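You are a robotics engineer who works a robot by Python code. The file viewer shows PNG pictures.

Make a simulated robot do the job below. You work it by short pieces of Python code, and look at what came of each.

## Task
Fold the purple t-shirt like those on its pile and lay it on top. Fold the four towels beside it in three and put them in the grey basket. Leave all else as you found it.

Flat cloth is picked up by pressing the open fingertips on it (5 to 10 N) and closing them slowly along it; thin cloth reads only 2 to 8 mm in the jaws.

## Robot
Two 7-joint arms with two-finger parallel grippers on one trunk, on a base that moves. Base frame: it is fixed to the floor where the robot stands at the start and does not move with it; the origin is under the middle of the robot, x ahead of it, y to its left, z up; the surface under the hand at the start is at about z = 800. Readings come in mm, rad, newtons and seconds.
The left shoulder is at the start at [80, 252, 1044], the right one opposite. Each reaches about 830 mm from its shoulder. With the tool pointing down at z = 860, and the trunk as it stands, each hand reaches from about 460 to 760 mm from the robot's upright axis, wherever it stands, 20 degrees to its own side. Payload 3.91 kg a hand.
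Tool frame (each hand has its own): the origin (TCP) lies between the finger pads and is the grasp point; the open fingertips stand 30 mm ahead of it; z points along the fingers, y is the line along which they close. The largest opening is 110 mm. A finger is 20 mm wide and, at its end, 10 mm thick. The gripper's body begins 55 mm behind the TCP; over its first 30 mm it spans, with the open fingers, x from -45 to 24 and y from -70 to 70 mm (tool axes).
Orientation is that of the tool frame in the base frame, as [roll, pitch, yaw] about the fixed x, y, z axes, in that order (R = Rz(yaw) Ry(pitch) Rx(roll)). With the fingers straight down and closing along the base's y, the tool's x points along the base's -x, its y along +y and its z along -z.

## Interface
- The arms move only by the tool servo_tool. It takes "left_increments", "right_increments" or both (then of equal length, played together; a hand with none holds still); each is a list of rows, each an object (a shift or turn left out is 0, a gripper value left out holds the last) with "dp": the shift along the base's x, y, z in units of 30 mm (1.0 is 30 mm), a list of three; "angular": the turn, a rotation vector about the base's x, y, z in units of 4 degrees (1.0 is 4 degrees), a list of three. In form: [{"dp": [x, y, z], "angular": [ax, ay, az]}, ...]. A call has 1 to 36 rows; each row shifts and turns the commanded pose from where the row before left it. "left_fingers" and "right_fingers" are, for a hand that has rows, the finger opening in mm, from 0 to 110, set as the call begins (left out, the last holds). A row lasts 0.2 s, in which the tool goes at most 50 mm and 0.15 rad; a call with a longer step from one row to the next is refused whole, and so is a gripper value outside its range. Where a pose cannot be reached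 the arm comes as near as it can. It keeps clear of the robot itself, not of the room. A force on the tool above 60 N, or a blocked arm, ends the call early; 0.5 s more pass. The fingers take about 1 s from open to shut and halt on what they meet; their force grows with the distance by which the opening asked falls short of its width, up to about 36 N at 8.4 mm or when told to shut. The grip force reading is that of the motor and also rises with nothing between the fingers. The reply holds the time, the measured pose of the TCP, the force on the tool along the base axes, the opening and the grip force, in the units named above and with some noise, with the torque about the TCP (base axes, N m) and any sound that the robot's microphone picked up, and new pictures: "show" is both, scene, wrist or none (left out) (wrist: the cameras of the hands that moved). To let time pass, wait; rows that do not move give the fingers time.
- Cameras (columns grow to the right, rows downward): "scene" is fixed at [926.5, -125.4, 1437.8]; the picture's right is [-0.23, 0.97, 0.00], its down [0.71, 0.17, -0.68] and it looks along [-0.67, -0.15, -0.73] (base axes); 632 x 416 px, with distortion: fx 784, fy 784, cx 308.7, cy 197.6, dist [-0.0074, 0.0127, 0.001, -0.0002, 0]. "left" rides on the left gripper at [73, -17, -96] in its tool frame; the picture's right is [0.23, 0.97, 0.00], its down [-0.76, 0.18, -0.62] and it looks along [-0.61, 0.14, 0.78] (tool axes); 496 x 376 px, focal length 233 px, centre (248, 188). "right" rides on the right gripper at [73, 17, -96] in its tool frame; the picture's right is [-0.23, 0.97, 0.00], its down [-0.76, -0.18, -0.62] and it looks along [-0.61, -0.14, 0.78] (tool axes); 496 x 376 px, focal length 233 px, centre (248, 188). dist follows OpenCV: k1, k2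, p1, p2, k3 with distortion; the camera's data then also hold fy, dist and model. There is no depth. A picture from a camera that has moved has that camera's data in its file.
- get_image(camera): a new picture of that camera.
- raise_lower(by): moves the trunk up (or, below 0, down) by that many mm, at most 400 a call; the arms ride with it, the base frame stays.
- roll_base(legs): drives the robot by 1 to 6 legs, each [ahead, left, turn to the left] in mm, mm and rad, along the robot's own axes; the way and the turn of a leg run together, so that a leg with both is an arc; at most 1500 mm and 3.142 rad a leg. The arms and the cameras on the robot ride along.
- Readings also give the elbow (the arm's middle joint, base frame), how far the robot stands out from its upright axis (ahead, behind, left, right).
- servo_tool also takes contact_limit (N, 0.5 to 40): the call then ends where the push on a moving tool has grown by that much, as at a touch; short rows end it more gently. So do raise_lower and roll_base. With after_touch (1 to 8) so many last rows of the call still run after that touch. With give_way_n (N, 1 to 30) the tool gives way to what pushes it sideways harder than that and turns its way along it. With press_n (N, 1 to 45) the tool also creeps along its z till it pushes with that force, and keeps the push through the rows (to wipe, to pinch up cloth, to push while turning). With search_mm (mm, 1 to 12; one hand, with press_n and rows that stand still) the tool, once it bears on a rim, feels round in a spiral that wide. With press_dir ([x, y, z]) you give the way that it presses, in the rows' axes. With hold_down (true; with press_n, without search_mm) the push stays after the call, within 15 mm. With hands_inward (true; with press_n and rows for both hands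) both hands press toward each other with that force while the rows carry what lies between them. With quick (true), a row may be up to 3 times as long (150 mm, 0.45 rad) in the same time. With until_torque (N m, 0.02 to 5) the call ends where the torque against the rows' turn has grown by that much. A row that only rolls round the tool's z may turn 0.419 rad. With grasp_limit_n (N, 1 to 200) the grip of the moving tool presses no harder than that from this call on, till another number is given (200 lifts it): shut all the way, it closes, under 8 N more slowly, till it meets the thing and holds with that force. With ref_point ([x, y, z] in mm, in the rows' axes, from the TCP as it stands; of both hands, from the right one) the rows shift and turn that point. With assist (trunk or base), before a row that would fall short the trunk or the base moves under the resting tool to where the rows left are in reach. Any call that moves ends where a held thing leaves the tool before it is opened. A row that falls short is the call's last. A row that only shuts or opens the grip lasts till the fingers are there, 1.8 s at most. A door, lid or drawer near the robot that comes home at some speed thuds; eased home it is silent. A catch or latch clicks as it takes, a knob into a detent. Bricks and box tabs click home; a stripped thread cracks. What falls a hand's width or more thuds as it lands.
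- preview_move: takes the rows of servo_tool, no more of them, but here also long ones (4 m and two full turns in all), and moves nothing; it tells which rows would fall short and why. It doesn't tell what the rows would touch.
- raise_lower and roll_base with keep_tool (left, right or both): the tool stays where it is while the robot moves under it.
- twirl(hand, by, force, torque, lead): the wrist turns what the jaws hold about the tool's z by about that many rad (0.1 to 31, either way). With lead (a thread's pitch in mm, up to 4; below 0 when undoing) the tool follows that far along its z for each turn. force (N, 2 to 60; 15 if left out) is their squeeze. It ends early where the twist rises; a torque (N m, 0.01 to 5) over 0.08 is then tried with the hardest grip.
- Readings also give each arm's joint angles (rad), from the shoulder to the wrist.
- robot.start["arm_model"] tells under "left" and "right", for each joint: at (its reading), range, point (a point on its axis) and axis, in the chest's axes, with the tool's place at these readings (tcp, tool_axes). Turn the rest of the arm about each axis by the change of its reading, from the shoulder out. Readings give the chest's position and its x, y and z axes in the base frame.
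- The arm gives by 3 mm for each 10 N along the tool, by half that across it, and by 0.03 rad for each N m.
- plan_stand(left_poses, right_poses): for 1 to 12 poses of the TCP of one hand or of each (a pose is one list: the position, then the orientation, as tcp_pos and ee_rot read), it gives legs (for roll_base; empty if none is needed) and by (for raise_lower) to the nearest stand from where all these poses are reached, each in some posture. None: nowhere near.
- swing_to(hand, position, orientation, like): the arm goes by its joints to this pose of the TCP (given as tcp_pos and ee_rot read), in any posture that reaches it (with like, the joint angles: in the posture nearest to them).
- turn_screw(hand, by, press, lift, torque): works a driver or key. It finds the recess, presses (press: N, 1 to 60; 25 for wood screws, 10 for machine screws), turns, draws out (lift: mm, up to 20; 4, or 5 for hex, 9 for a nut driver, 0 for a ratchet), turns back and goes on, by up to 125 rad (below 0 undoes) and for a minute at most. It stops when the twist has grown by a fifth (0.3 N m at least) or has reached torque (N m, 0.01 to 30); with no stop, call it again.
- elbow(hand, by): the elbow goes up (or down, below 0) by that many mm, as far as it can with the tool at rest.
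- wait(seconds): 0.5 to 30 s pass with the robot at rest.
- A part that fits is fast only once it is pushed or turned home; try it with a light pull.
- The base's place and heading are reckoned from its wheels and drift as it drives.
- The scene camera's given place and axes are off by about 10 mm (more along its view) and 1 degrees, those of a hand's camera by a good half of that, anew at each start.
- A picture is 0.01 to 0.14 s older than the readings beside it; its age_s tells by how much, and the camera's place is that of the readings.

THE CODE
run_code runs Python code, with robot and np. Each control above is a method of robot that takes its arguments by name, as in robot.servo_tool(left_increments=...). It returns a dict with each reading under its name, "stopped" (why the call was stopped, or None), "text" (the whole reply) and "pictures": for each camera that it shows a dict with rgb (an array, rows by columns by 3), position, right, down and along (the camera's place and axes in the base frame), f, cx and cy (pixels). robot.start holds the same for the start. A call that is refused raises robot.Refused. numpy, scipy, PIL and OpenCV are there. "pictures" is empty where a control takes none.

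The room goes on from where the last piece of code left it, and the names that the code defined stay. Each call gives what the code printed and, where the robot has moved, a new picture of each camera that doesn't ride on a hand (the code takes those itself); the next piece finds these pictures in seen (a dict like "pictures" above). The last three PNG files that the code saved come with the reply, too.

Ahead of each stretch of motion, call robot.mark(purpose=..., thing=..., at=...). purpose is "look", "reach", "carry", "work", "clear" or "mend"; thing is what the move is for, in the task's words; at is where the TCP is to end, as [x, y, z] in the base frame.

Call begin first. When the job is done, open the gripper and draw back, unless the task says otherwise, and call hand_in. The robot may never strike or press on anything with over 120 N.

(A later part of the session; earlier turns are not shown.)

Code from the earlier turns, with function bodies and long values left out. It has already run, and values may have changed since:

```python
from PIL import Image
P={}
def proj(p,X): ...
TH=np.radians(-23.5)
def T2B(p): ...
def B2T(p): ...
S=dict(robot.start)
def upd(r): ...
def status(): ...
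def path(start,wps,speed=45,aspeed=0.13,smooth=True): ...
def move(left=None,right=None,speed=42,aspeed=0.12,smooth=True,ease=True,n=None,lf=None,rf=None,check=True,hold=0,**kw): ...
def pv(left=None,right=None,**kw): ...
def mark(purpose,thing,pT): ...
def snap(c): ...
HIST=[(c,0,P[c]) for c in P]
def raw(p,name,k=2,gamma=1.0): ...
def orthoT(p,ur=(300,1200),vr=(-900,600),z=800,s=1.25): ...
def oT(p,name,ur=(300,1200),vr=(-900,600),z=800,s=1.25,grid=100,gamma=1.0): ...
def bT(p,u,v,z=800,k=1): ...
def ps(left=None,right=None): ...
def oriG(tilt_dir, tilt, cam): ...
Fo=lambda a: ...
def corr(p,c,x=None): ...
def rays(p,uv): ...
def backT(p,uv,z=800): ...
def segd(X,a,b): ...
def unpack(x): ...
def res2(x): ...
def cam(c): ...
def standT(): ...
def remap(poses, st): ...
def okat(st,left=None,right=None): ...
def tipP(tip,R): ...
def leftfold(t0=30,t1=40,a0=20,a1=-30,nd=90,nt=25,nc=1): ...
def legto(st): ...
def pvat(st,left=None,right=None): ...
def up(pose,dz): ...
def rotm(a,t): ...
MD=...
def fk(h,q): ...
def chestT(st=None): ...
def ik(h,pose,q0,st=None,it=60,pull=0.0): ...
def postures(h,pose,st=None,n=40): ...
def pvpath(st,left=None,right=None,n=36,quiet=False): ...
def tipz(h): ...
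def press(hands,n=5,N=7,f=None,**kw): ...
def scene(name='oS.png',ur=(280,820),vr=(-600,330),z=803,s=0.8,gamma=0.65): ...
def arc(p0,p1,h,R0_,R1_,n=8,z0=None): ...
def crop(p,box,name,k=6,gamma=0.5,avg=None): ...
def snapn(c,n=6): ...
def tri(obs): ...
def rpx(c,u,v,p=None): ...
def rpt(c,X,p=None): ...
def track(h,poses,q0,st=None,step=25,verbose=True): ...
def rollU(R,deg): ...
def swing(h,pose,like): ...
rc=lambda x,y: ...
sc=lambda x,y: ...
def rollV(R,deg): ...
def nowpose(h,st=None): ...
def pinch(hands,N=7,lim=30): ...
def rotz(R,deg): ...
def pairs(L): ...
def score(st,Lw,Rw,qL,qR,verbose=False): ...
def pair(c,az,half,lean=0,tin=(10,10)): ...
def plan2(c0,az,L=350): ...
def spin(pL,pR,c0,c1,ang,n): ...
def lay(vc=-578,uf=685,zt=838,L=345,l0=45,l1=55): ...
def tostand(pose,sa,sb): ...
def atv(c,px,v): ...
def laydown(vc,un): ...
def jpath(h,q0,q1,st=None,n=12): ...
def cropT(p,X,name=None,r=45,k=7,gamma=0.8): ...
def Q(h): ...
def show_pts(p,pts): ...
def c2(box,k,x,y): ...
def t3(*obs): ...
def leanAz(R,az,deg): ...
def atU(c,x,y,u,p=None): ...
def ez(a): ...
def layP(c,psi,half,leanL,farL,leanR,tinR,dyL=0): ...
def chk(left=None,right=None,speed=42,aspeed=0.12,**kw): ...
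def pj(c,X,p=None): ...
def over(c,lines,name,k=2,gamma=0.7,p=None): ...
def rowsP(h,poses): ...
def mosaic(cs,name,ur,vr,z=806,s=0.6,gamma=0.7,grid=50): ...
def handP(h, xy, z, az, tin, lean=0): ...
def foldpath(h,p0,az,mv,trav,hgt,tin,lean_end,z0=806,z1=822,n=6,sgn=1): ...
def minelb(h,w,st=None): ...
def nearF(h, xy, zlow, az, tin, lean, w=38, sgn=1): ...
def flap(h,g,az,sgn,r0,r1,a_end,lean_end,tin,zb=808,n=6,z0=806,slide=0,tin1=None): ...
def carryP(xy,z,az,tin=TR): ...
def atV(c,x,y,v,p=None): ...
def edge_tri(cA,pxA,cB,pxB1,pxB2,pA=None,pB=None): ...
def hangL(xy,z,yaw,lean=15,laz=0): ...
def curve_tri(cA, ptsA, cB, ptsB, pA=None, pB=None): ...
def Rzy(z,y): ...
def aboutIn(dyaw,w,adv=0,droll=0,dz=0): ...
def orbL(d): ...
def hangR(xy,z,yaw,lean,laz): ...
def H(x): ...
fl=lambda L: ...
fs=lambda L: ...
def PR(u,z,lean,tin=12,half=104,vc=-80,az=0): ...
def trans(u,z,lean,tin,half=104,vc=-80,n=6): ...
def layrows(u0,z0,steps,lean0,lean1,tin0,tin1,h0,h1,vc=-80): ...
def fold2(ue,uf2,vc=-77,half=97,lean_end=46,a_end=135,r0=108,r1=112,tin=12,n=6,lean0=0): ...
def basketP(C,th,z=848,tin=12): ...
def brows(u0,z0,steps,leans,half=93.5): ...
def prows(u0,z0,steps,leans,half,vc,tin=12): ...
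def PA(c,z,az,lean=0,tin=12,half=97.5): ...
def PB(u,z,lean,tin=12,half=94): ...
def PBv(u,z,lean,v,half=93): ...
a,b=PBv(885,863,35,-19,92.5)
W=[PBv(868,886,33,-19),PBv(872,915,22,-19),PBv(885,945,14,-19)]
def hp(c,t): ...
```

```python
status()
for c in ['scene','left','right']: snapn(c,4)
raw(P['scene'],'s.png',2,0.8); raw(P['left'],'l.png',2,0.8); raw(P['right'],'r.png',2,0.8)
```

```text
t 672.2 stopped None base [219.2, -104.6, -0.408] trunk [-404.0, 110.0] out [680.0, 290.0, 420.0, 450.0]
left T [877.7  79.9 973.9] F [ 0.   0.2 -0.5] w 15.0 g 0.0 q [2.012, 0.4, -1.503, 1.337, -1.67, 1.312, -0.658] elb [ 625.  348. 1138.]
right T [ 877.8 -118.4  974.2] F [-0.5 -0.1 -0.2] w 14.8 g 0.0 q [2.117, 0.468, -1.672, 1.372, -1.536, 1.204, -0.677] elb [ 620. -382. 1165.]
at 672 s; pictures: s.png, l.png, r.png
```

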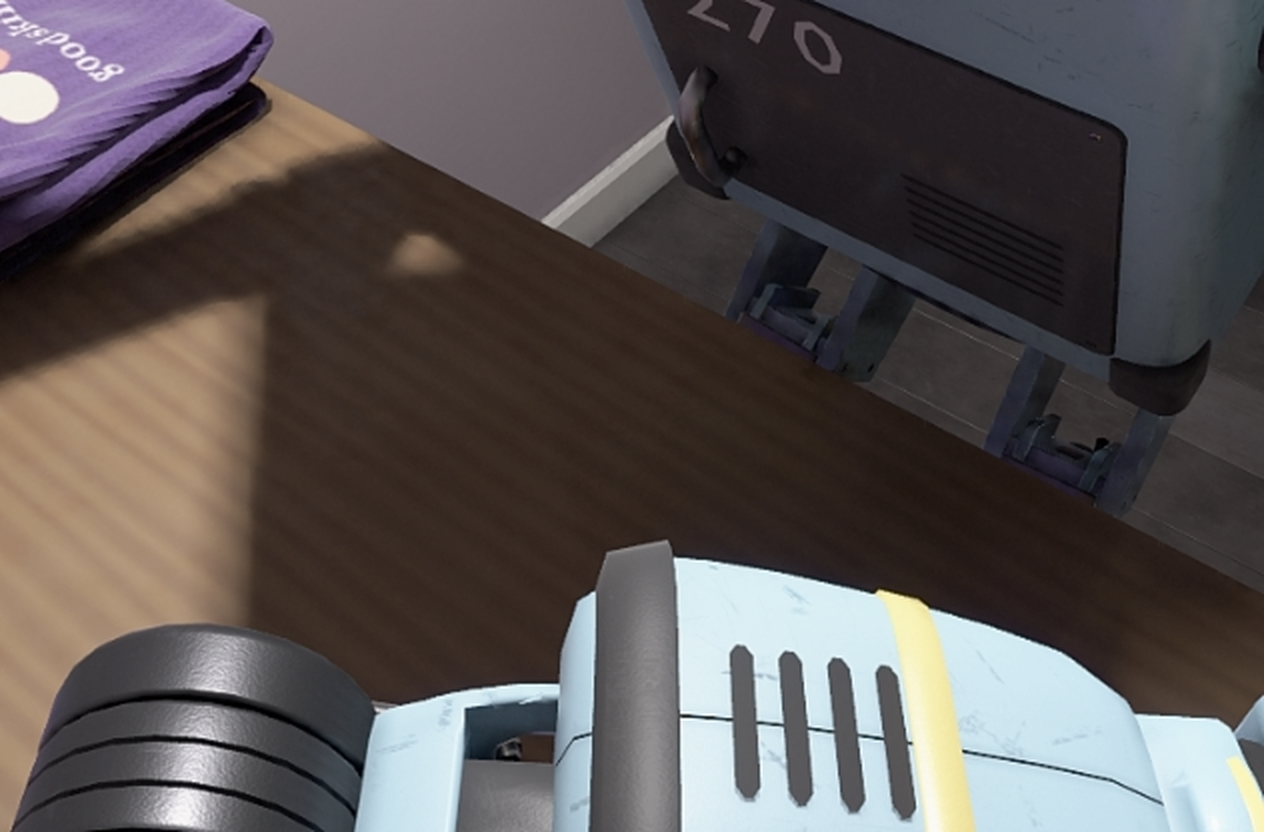

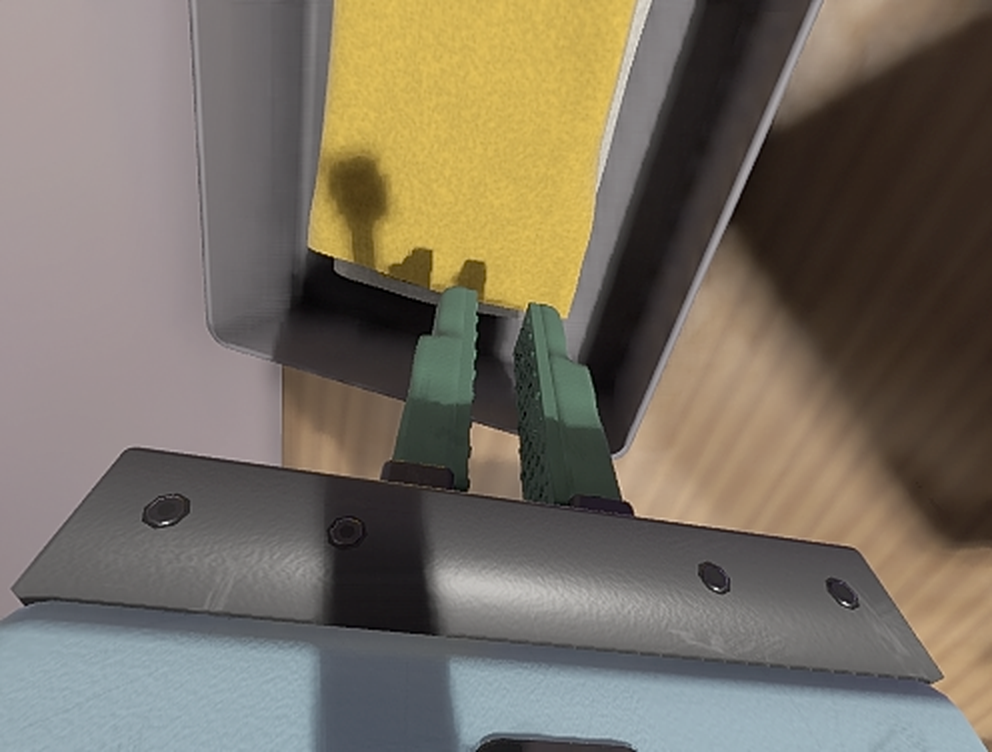

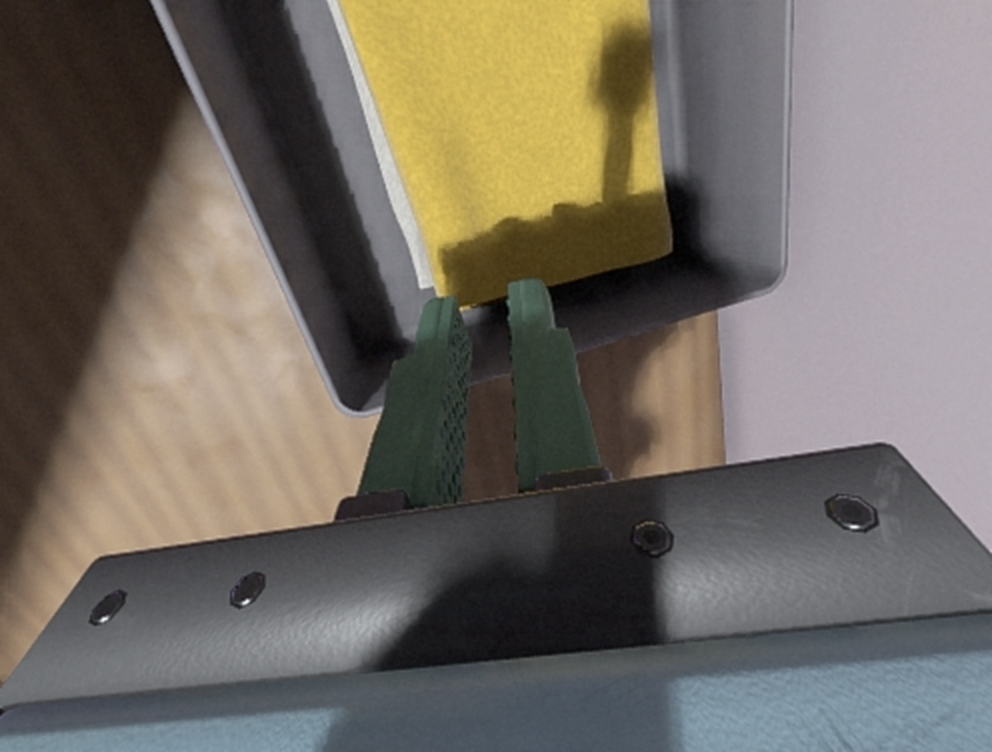

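```python
def sees(p,c,pt):
    q=corr(p,c); u,v,d=proj(q,T2B(np.array(pt,float))[None]); return (d[0]>0 and 0<u[0]<p['rgb'].shape[1] and 0<v[0]<p['rgb'].shape[0]*(0.6 if c!='scene' else 1)),float(d[0])
for c,t,p in HIST:
    b=sees(p,c,(900,420,810)); g=sees(p,c,(540,430,810))
    if (b[0] and b[1]<600) or (g[0] and g[1]<600) : print(c,t,B2T(p['position']).round(0),'blue',b[0],round(b[1]),'green',g[0],round(g[1]))
```

```text
left 2.1 [ 412.  243. 1287.] blue True 703 green True 476
left 3.9 [ 414.  245. 1385.] blue True 776 green True 548
right 35.9 [ 395. -125.  943.] blue False 389 green True 446
right 401.0 [ 696.  -72. 1094.] blue True 555 green True 528
right 405.1 [ 684. -118. 1107.] blue True 594 green True 568
right 406.6 [ 705. -102. 1096.] blue True 576 green True 547
right 407.6 [ 703.  -57. 1090.] blue True 540 green True 514
right 407.6 [ 703.  -57. 1089.] blue True 539 green True 514
right 410.2 [ 710.  -46. 1092.] blue True 534 green True 508
right 413.7 [ 721.  -44. 1093.] blue True 529 green True 522
right 416.1 [ 707.  -38. 1086.] blue True 520 green True 514
left 607.3 [ 712.  330. 1134.] blue True 306 green True 355
left 615.0 [681. 338. 971.] blue False 175 green True 196
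left 616.1 [680. 336. 948.] blue False 157 green True 176
left 621.9 [ 645.  358. 1208.] blue True 370 green True 403
left 629.8 [ 731.  181. 1156.] blue True 420 green False 423
at 672 s; pictures: none, as the robot has not moved
```

```python
mosaic([hp('left',607.3),hp('left',621.9),hp('left',629.8)],'m1.png',(700,1060),(260,600),z=808,s=0.7,gamma=0.7)
mosaic([hp('left',607.3),hp('left',2.1),hp('left',615.0)],'m2.png',(380,720),(260,600),z=808,s=0.7,gamma=0.7)
raw(hp('left',607.3),'l.png',2.4,0.7)
```

```text
at 672 s; pictures: m1.png, m2.png, l.png
```

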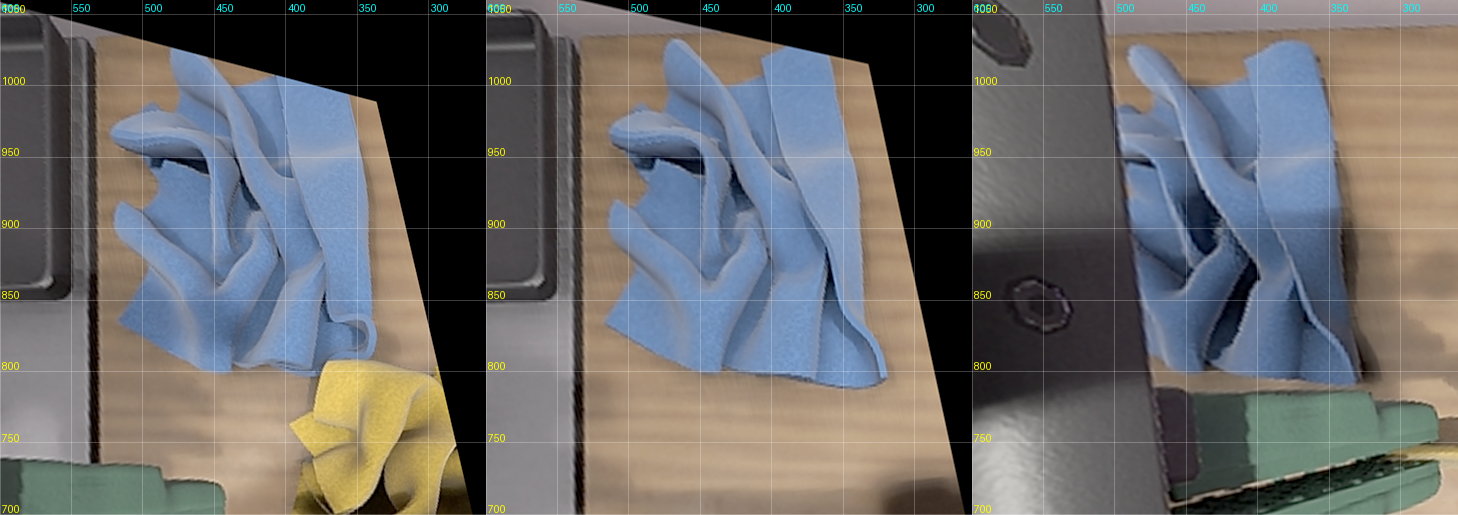

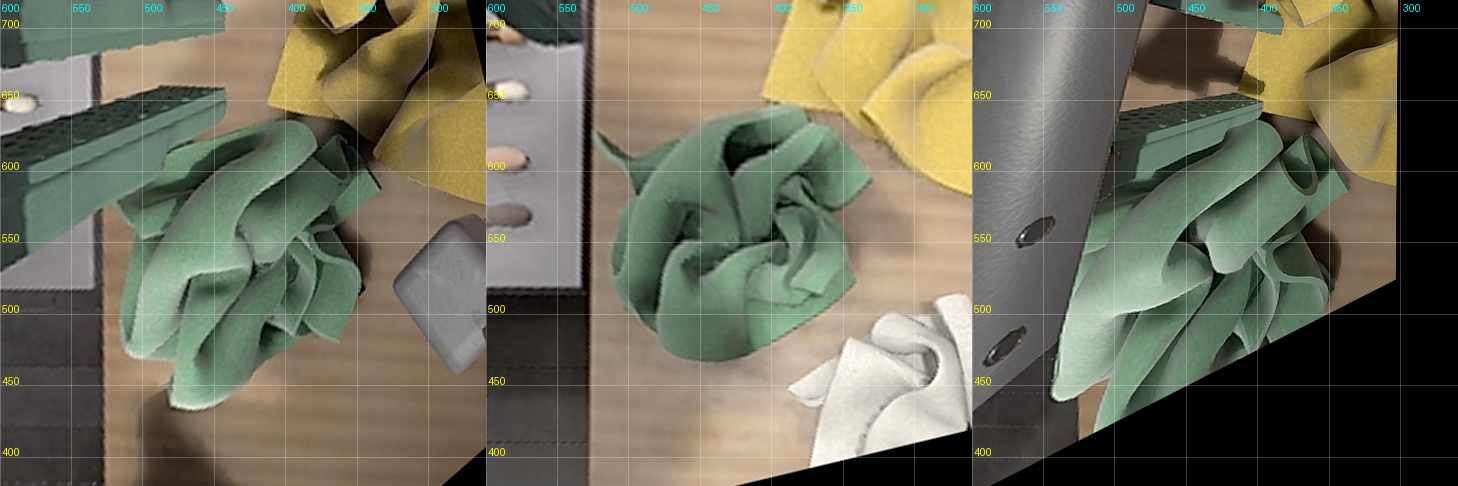

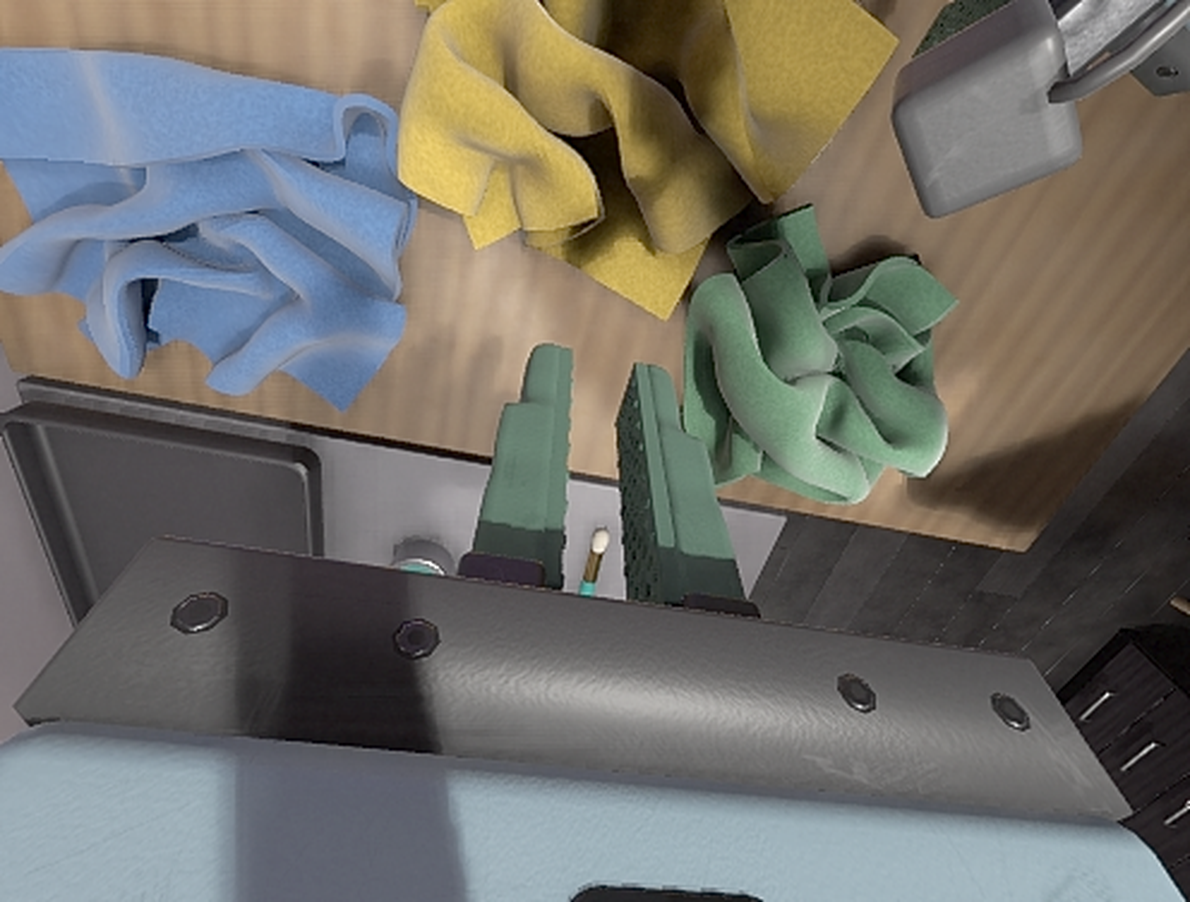

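```python
print(np.degrees(TH), len(HIST))
print([(c,t) for c,t,p in HIST if t<40])
a=hp('left',621.9); b=hp('left',629.8)
for p in (a,b):
    u,v,d=proj(p,T2B(np.array([800,335,835.]))[None]); print(u,v)
def cropAt(p,pt,r=60,k=5,gamma=0.8):
    u,v,d=proj(p,T2B(np.array(pt,float))[None]); x0=int(u[0])-r; y0=int(v[0])-r
    A=np.pad(p['rgb'],((r*2,r*2),(r*2,r*2),(0,0)))[y0+2*r:y0+4*r,x0+2*r:x0+4*r].astype(float)
    A=(A/np.percentile(A,99.5)).clip(0,1)**gamma
    print('origin',x0,y0,'k',k)
    return np.array(Image.fromarray((255*A).astype('uint8')).resize((2*r*k,2*r*k),Image.BICUBIC))
Image.fromarray(np.concatenate([cropAt(a,(820,360,830)),cropAt(b,(820,360,830))],1)).save('c.png')
raw(hp('left',3.9),'l.png',2.2,0.6)
raw(hp('right',35.9),'r.png',2.2,0.6)
```

```text
-23.5 219
[('scene', 0), ('left', 0), ('right', 0), ('left', 2.1), ('right', 2.1), ('scene', 2.1), ('left', 3.9), ('right', 3.9), ('scene', 3.9), ('left', 7.0), ('right', 7.0), ('scene', 7.0), ('left', 21.6), ('right', 21.6), ('scene', 21.6), ('left', 27.4), ('right', 27.4), ('scene', 27.4), ('scene', 31.7), ('left', 31.7), ('right', 31.7), ('left', 31.7), ('right', 31.7), ('scene', 35.9), ('left', 35.9), ('right', 35.9), ('scene', 39.4), ('left', 39.4), ('right', 39.4)]
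[146.90548074] [36.55303811]
[206.57606642] [181.33480813]
origin 73 -7 k 5
origin 133 130 k 5
at 672 s; pictures: c.png, l.png, r.png
```

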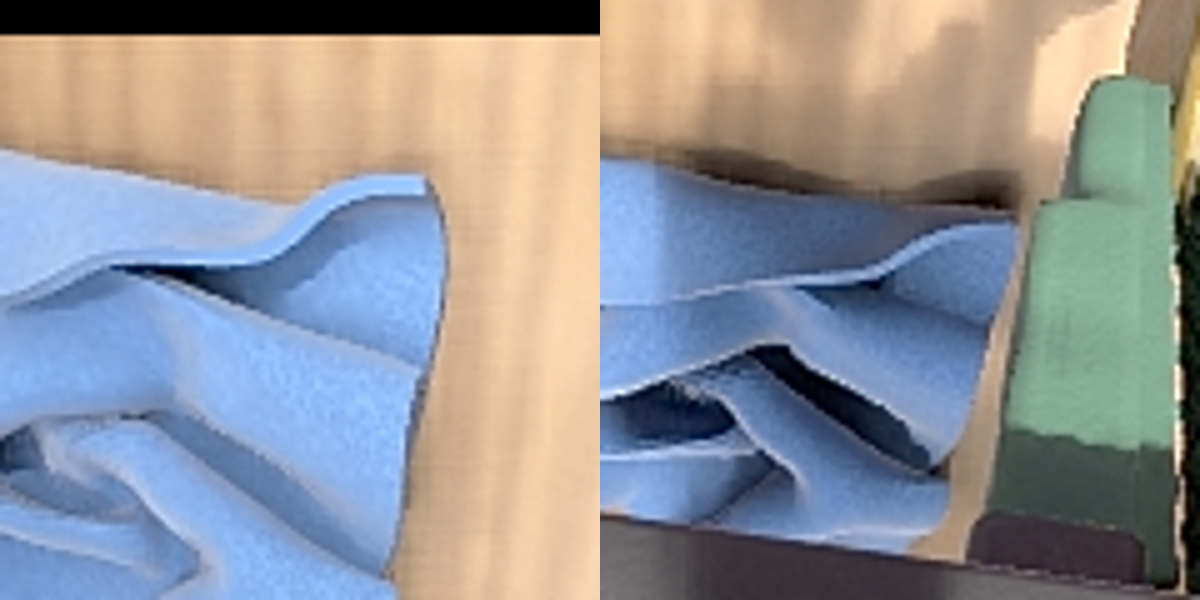

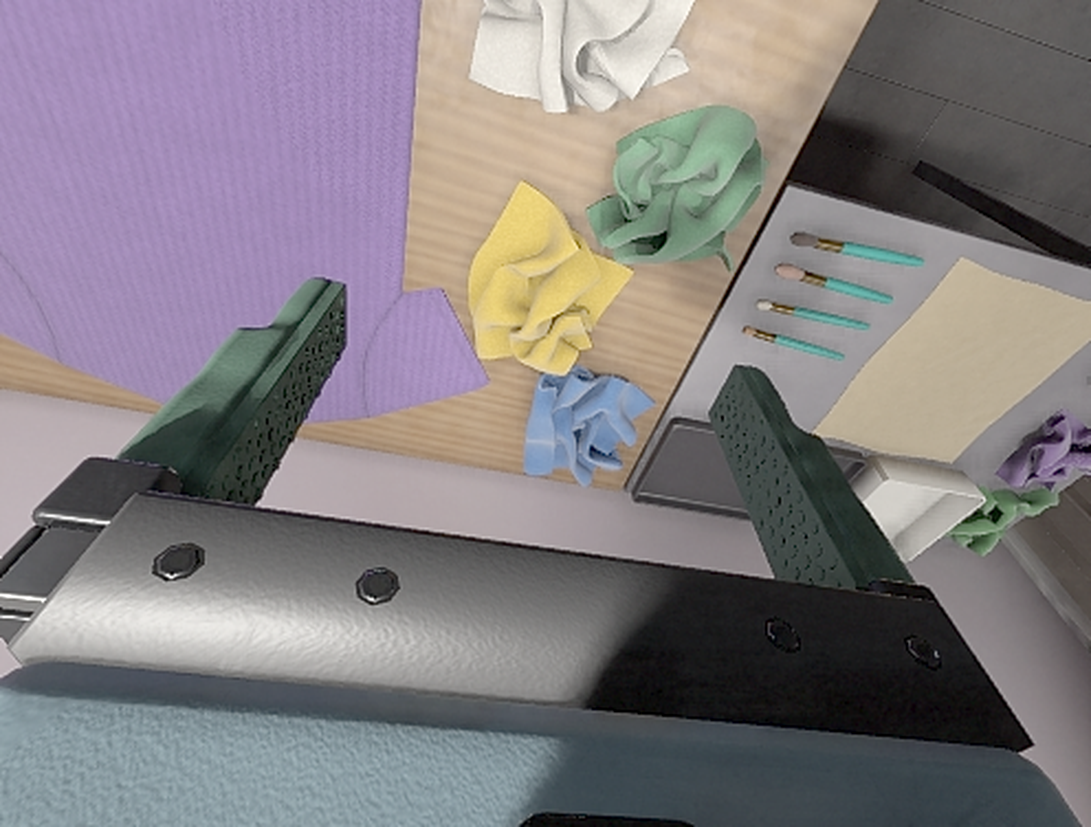

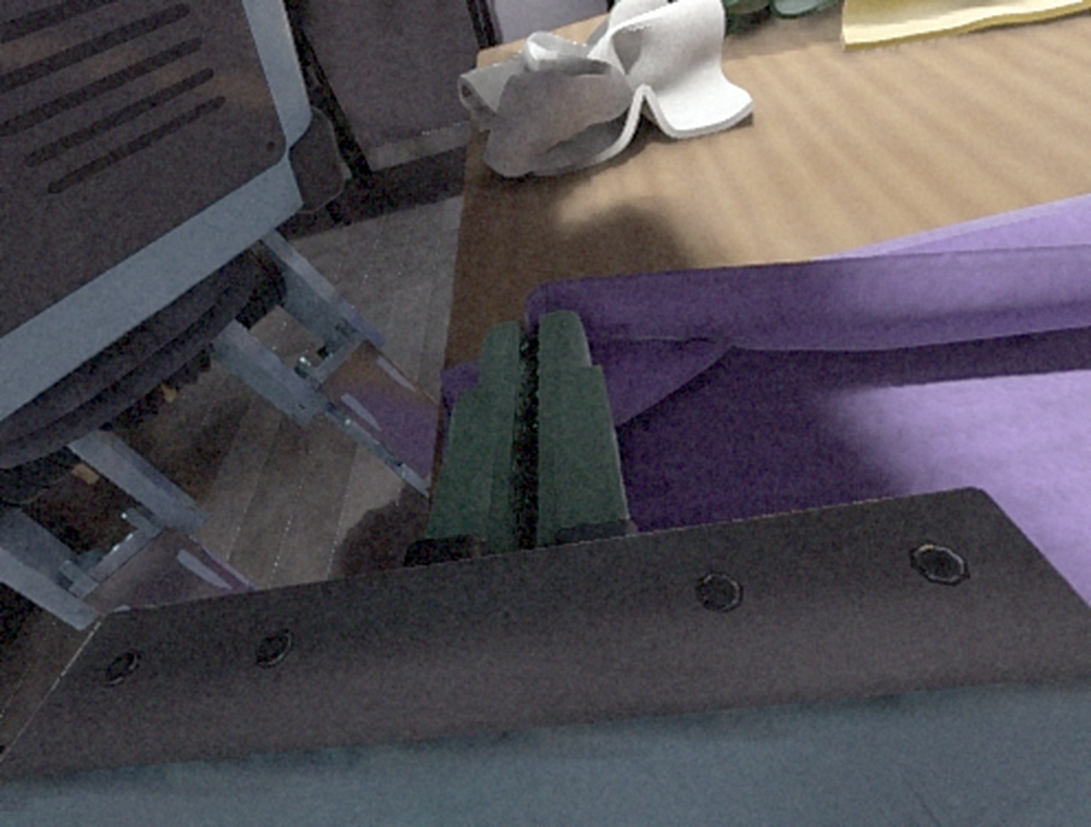

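```python
def rp(p,x,y,c='left'): return rpx(c,x,y,p)
for (xa,ya),(xb,yb) in [((425,185),(415,216)),((275,248),(278,270)),((418,372),(385,325))]:
    print(tri([rp(a,73+xa/5-.5,-7+ya/5-.5),rp(b,133+xb/5-.5,130+yb/5-.5)]))
raw(hp('scene',0),'s.png',2,0.5)
raw(hp('left',0),'l.png',2,0.5)
raw(hp('left',2.1),'r.png',2,0.5)
print(robot.start['text'][:1500])
```

```text
(array([790.8, 322.6, 822.3]), [0.0, 0.0])
(array([828.3, 347.5, 832.3]), [0.7, 0.7])
(array([796.5, 371.1, 807.3]), [0.6, 0.6])
time_s: 0.0
left_tcp_pos: [426.6, -51.4, 1028.3]
left_ee_rot: [-3.136, -0.002, 3.136]
left_contact_force: [0.0, 0.0, 0.0]
left_wrist_torque: [0.0, 0.0, 0.0]
left_width: 110.0
left_grasp_force: 0.0
left_joint angles: [2.468, 0.082, -1.4, 1.587, -1.244, 1.749, -1.585]
left_elbow: [395.9, 249.8, 1153.1]
right_tcp_pos: [358.4, -463.5, 995.3]
right_ee_rot: [3.14, -0.002, -3.14]
right_contact_force: [0.0, 0.0, 0.0]
right_wrist_torque: [0.0, 0.0, 0.0]
right_width: 110.0
right_grasp_force: 0.0
right_joint angles: [0.997, 1.784, -0.091, 2.075, -1.232, 1.761, -2.66]
right_elbow: [80.0, -578.1, 1117.9]
trunk travel left (down, up): [-306.0, 209.0]
robot x, y, heading: [2.9, 3.7, 0.003]
stands out: [490.0, 320.0, 320.0, 650.0]
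chest position: [63.1, -0.1, 1055.2]
chest axes: [[0.8358, 0.0, -0.5491], [0.0, 1.0, 0.0], [0.5491, 0.0, 0.8358]]
at 672 s; pictures: s.png, l.png, r.png
```

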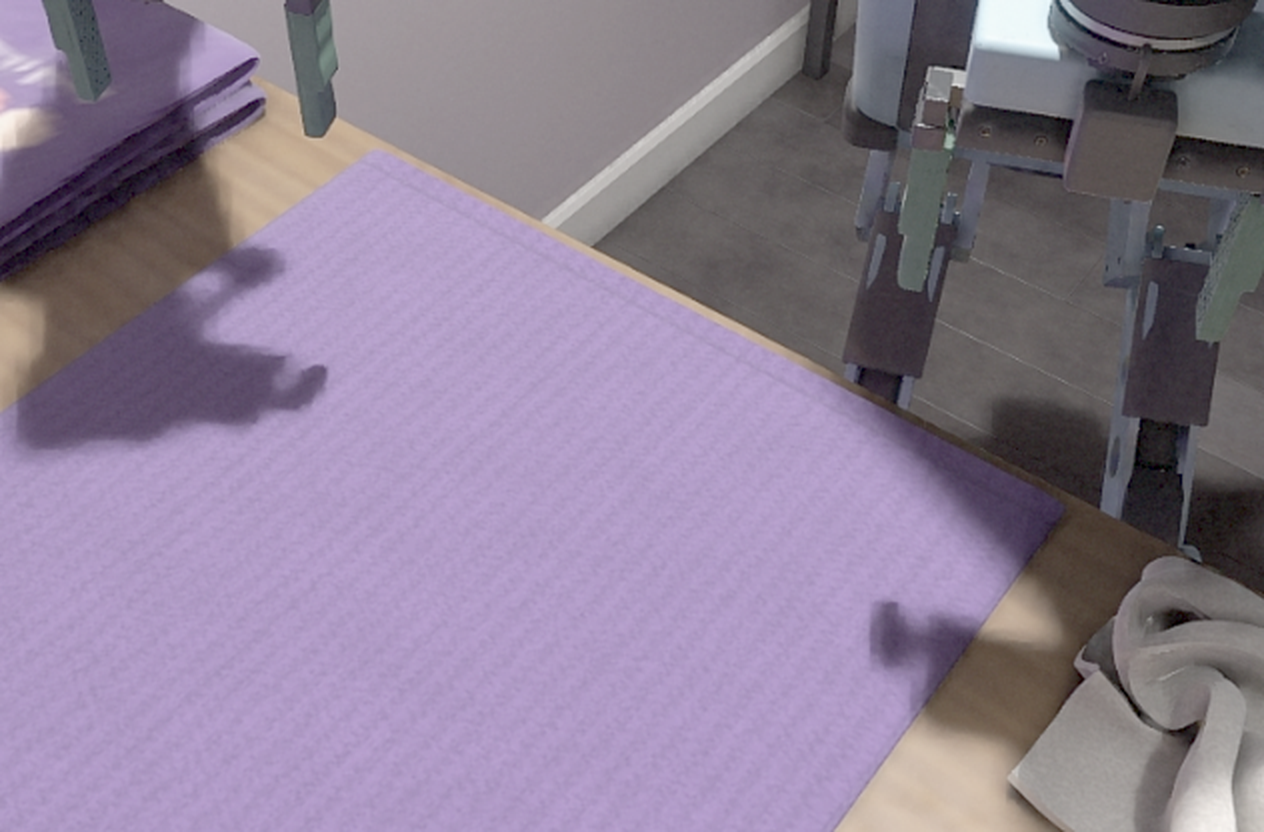

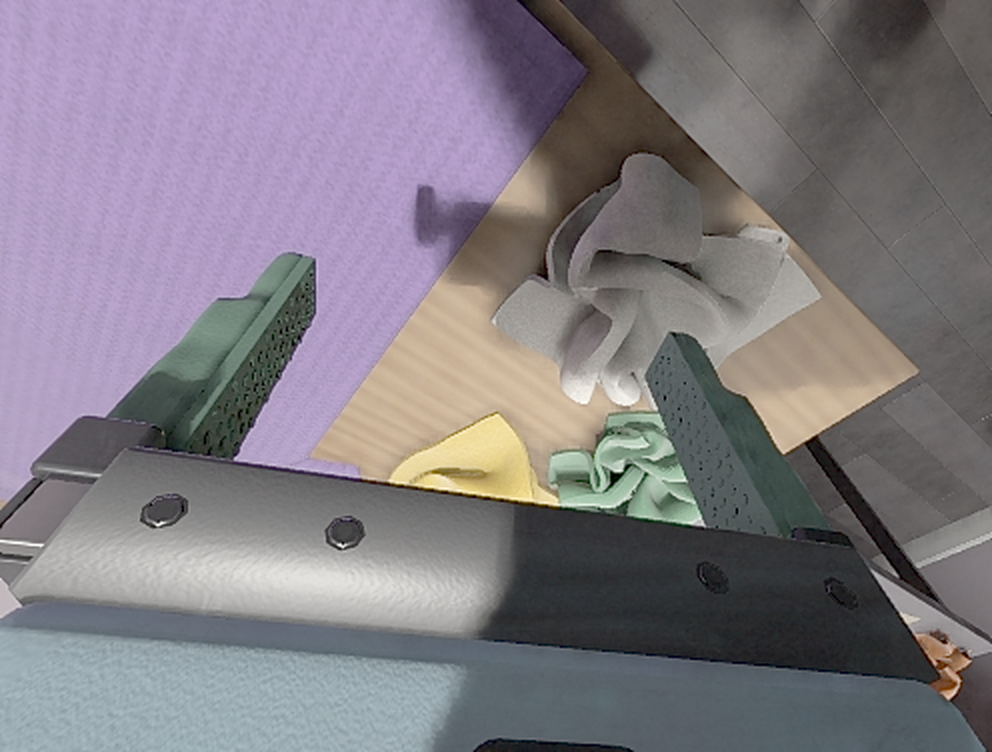

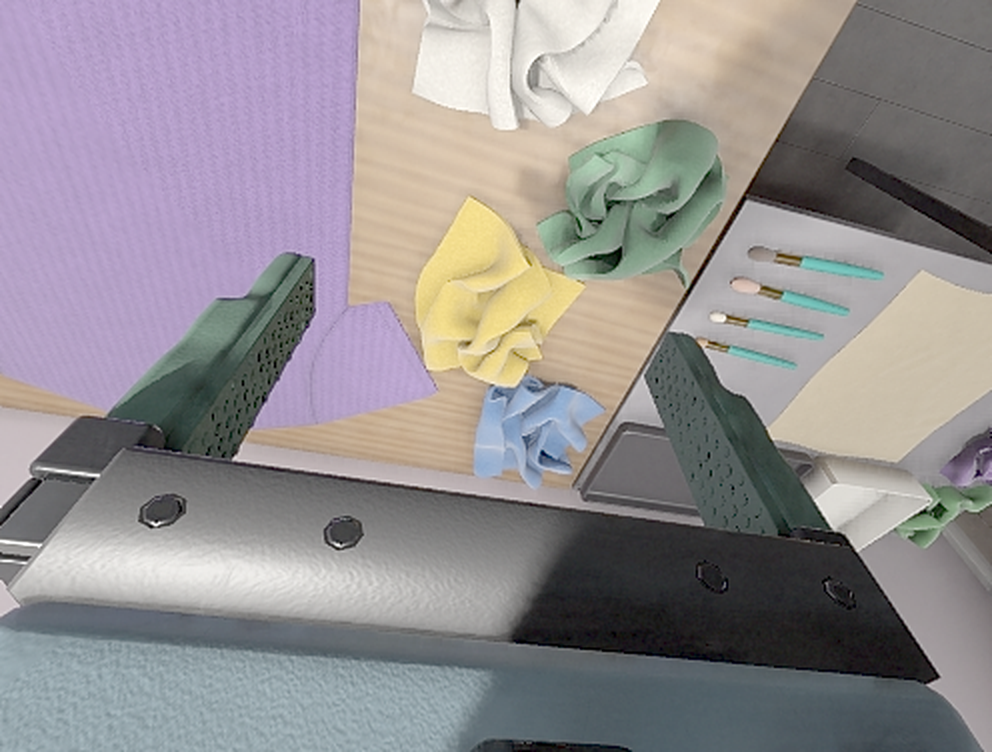

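```python
L=[(c,t) for c,t,p in HIST if t>600 and c!='scene']; print(L)
def sheet(items,name,k=1.0,gamma=0.7,cols=3):
    ims=[(255*(hp(c,t)['rgb']/255.)**gamma).astype('uint8') for c,t in items]
    while len(ims)%cols: ims.append(np.zeros_like(ims[0]))
    A=np.concatenate([np.concatenate(ims[i:i+cols],1) for i in range(0,len(ims),cols)],0)
    Image.fromarray(A).resize((int(A.shape[1]*k),int(A.shape[0]*k))).save(name)
sheet([('left',615.0),('left',616.1),('left',621.9),('right',615.0),('right',616.1),('right',621.9)],'c.png')
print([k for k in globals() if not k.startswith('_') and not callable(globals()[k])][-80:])
```

```text
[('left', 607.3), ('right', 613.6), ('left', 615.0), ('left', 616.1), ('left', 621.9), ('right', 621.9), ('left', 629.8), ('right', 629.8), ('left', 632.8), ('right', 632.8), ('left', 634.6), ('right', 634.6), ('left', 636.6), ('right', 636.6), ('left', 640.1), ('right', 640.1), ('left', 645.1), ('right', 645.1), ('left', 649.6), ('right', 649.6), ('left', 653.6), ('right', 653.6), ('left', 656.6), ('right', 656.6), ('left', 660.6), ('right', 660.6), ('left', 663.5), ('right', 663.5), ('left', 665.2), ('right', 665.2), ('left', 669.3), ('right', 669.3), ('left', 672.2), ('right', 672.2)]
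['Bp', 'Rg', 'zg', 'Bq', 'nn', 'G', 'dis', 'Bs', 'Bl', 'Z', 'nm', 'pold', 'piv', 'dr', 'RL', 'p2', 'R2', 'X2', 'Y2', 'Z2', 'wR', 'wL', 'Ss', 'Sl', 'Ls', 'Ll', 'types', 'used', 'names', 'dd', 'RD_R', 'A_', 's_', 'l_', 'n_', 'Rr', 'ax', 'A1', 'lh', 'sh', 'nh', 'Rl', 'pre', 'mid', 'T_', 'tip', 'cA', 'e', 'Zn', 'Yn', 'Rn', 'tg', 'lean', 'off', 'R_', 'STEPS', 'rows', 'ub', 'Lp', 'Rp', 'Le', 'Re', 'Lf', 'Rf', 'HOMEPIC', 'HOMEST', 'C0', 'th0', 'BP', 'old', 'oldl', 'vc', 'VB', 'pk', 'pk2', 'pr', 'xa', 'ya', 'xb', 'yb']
at 672 s; pictures: c.png
```

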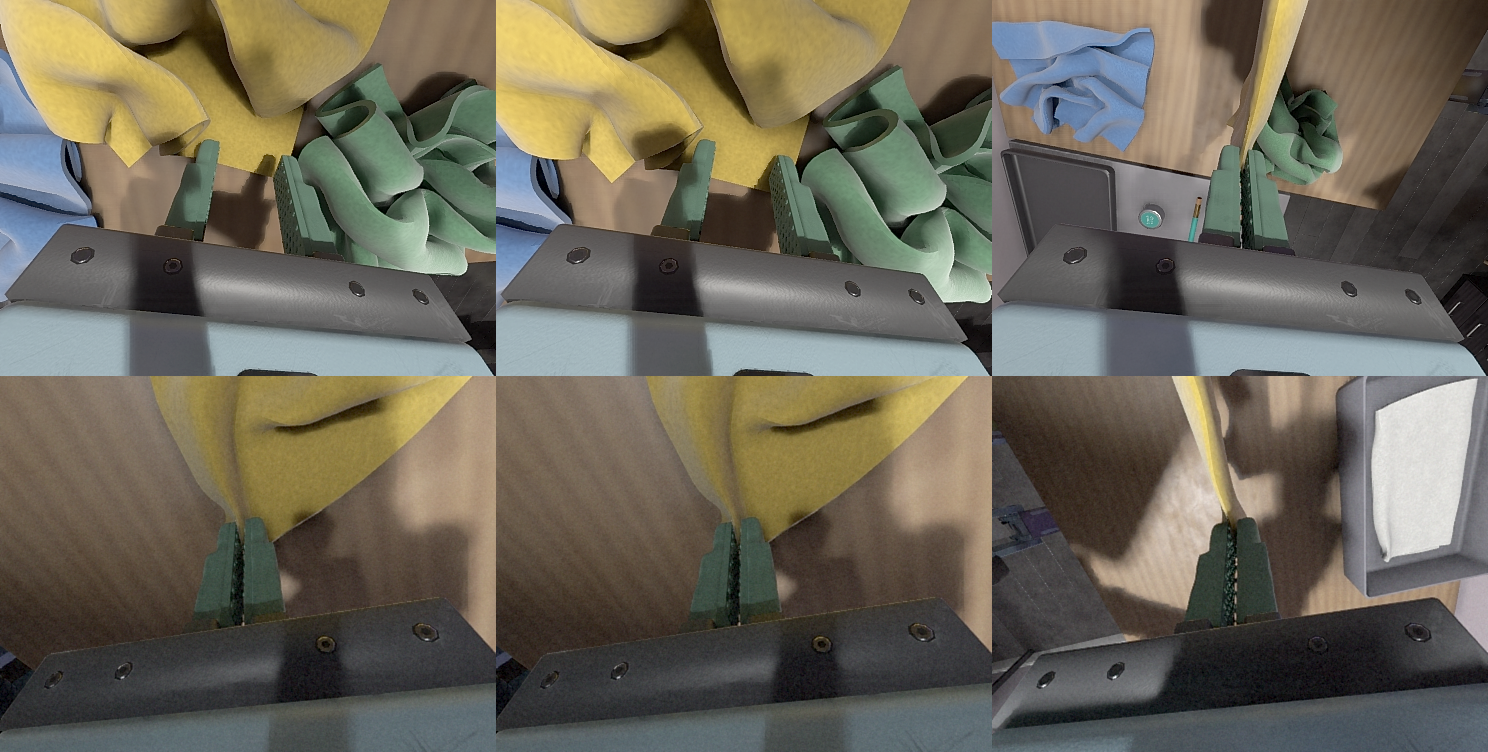

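```python
stB=(235,212,0)
print(curve_tri('left',[(73+x/5-.5,-7+y/5-.5) for x,y in [(390,184),(350,188),(320,208),(295,232),(240,256),(130,262)]],'left',[(133+x/5-.5,130+y/5-.5) for x,y in [(415,216),(370,222),(330,236),(300,255),(275,271),(200,281),(100,296),(0,305)]],a,b))
gL=handP('left',(840,484),811,-24,10,8)
gR=handP('right',(803,330),812,90,-35,0)
print(gR[0],B2T(gR[1][:,0]).round(2),B2T(gR[1][:,2]).round(2))
print(gL[0],B2T(gL[1][:,0]).round(2),B2T(gL[1][:,2]).round(2))
track('left',[nowpose('left',stB),up(gL,100),gL],Q('left'),stB);
track('right',[nowpose('right',stB),up(gR,100),gR],Q('right'),stB);
print(MD['right']['rg'])
```

```text
[(array([798.9, 324.7, 826. ]), 0.0, 25), (array([808.1, 328.4, 830.3]), 0.0, 57), (array([816.4, 334.8, 829.6]), 0.1, 87), (array([823.4, 342.1, 829.4]), 0.1, 118), (array([837.1, 351.4, 832.7]), 0.0, 172), (array([862.7, 359.3, 840.8]), 0.1, 215)]
[785.79270691 330.         836.57456133] [-0.82  0.   -0.57] [ 0.57 -0.   -0.82]
[838.36259038 490.43146958 840.25671015] [-0.42 -0.89  0.17] [ 0.05 -0.21 -0.98]
  [ 2.01  0.4  -1.5   1.34 -1.67  1.31 -0.66] err 0 elb [ 618.  568. 1138.] wr [ 825.  339. 1154.]
  [ 1.94  0.78 -1.48  1.38 -1.49  1.42 -1.42] err 0 elb [ 557.  678. 1122.] wr [ 828.  531. 1126.]
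  [ 1.79  0.75 -1.53  1.31 -1.55  1.25 -1.47] err 0 elb [ 557.  669. 1080.] wr [ 828.  531. 1026.]
  [ 2.12  0.47 -1.67  1.37 -1.53  1.21 -0.68] err 0 elb [ 611. -162. 1166.] wr [ 826.   60. 1154.]
  [ 2.22 -0.16 -1.95  1.4  -1.95  1.23 -1.43] err 0 elb [ 621.   43. 1192.] wr [ 677.  330. 1092.]
  [ 2.04 -0.22 -2.08  1.29 -2.09  1.12 -1.35] err 0 elb [ 620.   60. 1131.] wr [677. 330. 992.]
[[-1.15192  2.96706]
 [-0.40143  2.56563]
 [-2.56563  2.56563]
 [ 0.03491  2.51327]
 [-2.86234  2.86234]
 [-2.00713  2.00713]
 [-3.00197  3.00197]]
at 672 s; pictures: none, as the robot has not moved
```

```python
gL=handP('left',(840,484),811,-24,10,8)
gR=handP('right',(803,335),810,103,-33,3)
mark('reach','blue towel',gL[0])
upd(robot.roll_base(legs=[legto(stB)])); print(S['stopped'],standT())
def backoff(pose,d): return (pose[0]-B2T(pose[1][:,2])*d,pose[1])
pL=up(gL,62); pR=backoff(up(gR,25),45)
print(chk([pL],[pR]))
```

```text
None (np.float64(238.13388921236327), np.float64(210.9520106768217), np.float64(0.12332195866241509))
every row is in reach
at 675 s; pictures: scene
```

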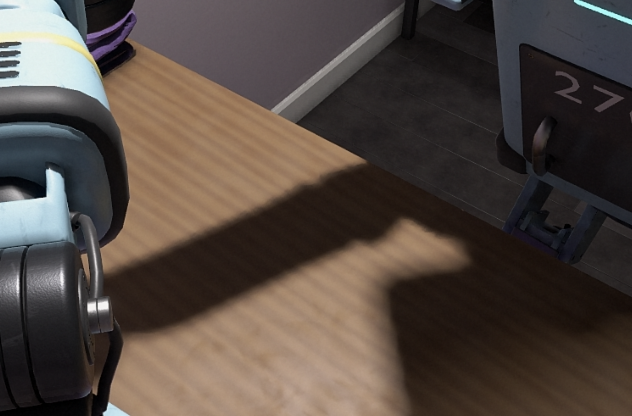

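```python
snap('left'); snap('right')
move([pL],[pR],lf=36,rf=38,speed=42,aspeed=0.13)
snapn('left',4); snapn('right',4); HIST.append(('left',S['time_s'],P['left'])); HIST.append(('right',S['time_s'],P['right']))
status()
raw(P['left'],'l.png',2.2,0.7); raw(P['right'],'r.png',2.2,0.7)
mosaic([cam('left'),cam('right')],'m.png',(760,940),(280,560),z=806,s=0.4,gamma=0.7,grid=20)
```

```text
t 678.3 stopped None base [302.3, 98.0, -0.408] trunk [-405.0, 110.0] out [660.0, 290.0, 530.0, 310.0]
left T [838.6 489.5 902.8] F [ 0.2  0.1 -0.2] w 36.0 g 0.1 q [1.869, 0.773, -1.478, 1.36, -1.525, 1.363, -1.438] elb [ 555.  674. 1104.]
right T [763.  321.  897.6] F [-0.3 -0.1 -0.4] w 37.8 g 0.2 q [2.152, -0.056, -1.967, 1.552, -2.061, 1.066, -1.515] elb [ 630.    5. 1172.]
at 678 s; pictures: scene, l.png, r.png, m.png
```

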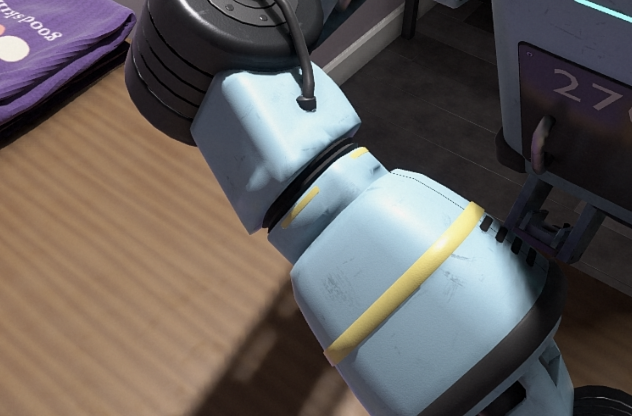

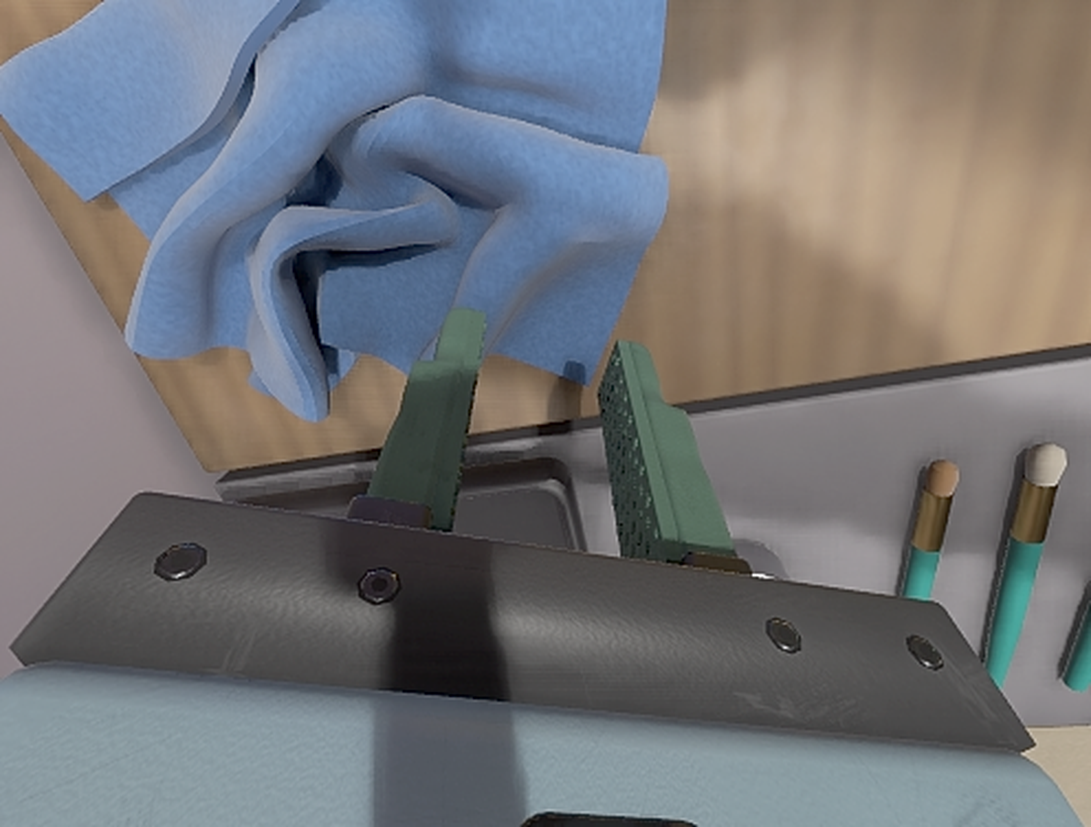

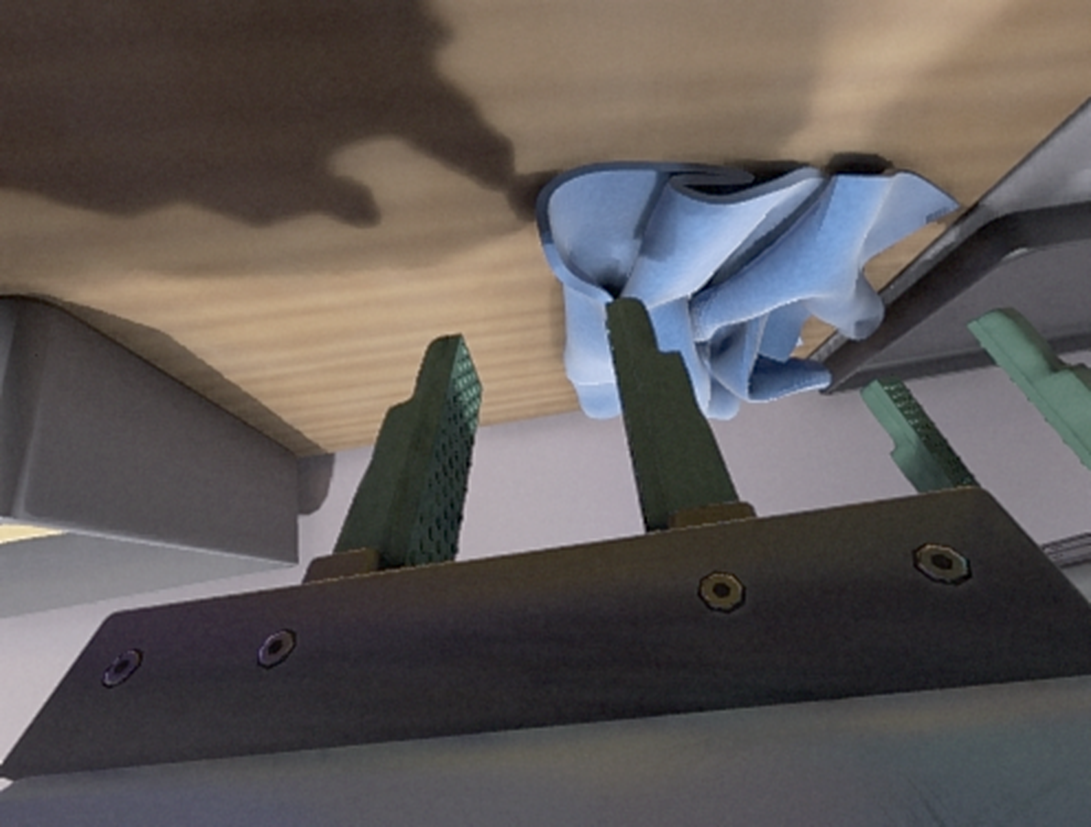

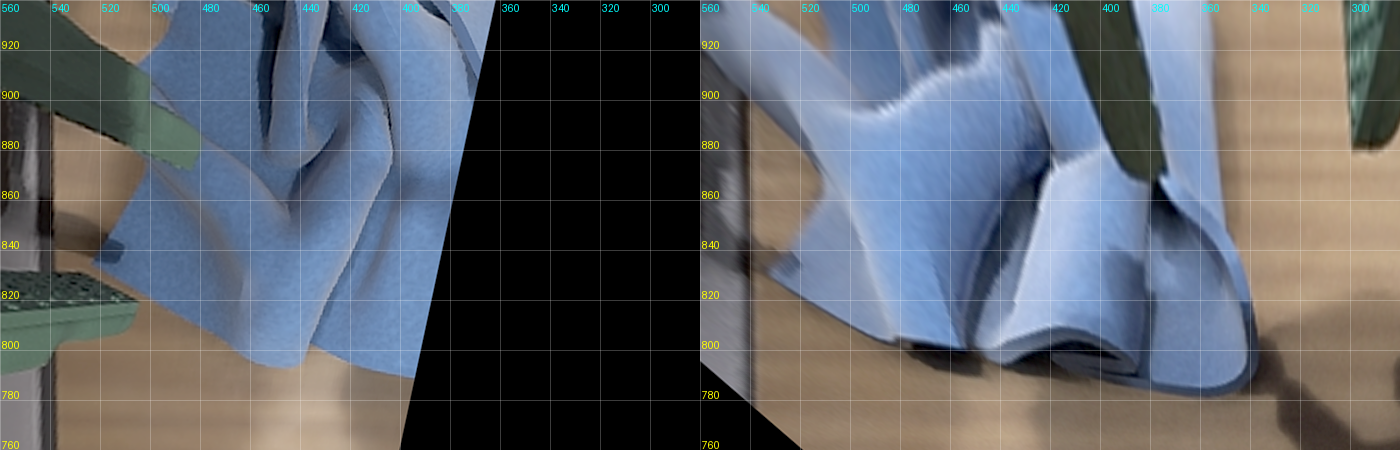

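```python
crop(P['right'],(220,55,340,155),'c.png',9,0.8)
for x,y,u in [(546,243,792),(541,205,790),(560,175,788),(600,166,787),(560,272,809),(585,290,824),(610,300,840)]:
    print(atU('right',x/2.2-.3,y/2.2-.3,u))
print(bT(cam('right'),600,163,802,2.2), bT(cam('right'),660,163,802,2.2))
print(tipz('right'))
```

```text
[792. 337. 827.]
[790. 337. 813.]
[788. 346. 803.]
[787. 360. 802.]
[809. 342. 827.]
[824. 353. 827.]
[840. 367. 823.]
[785.56092669 359.84499485 802.        ] [788.66412722 382.12434092 802.        ]
[778.6118396  325.8469125  872.45264734]
at 678 s; pictures: c.png
```

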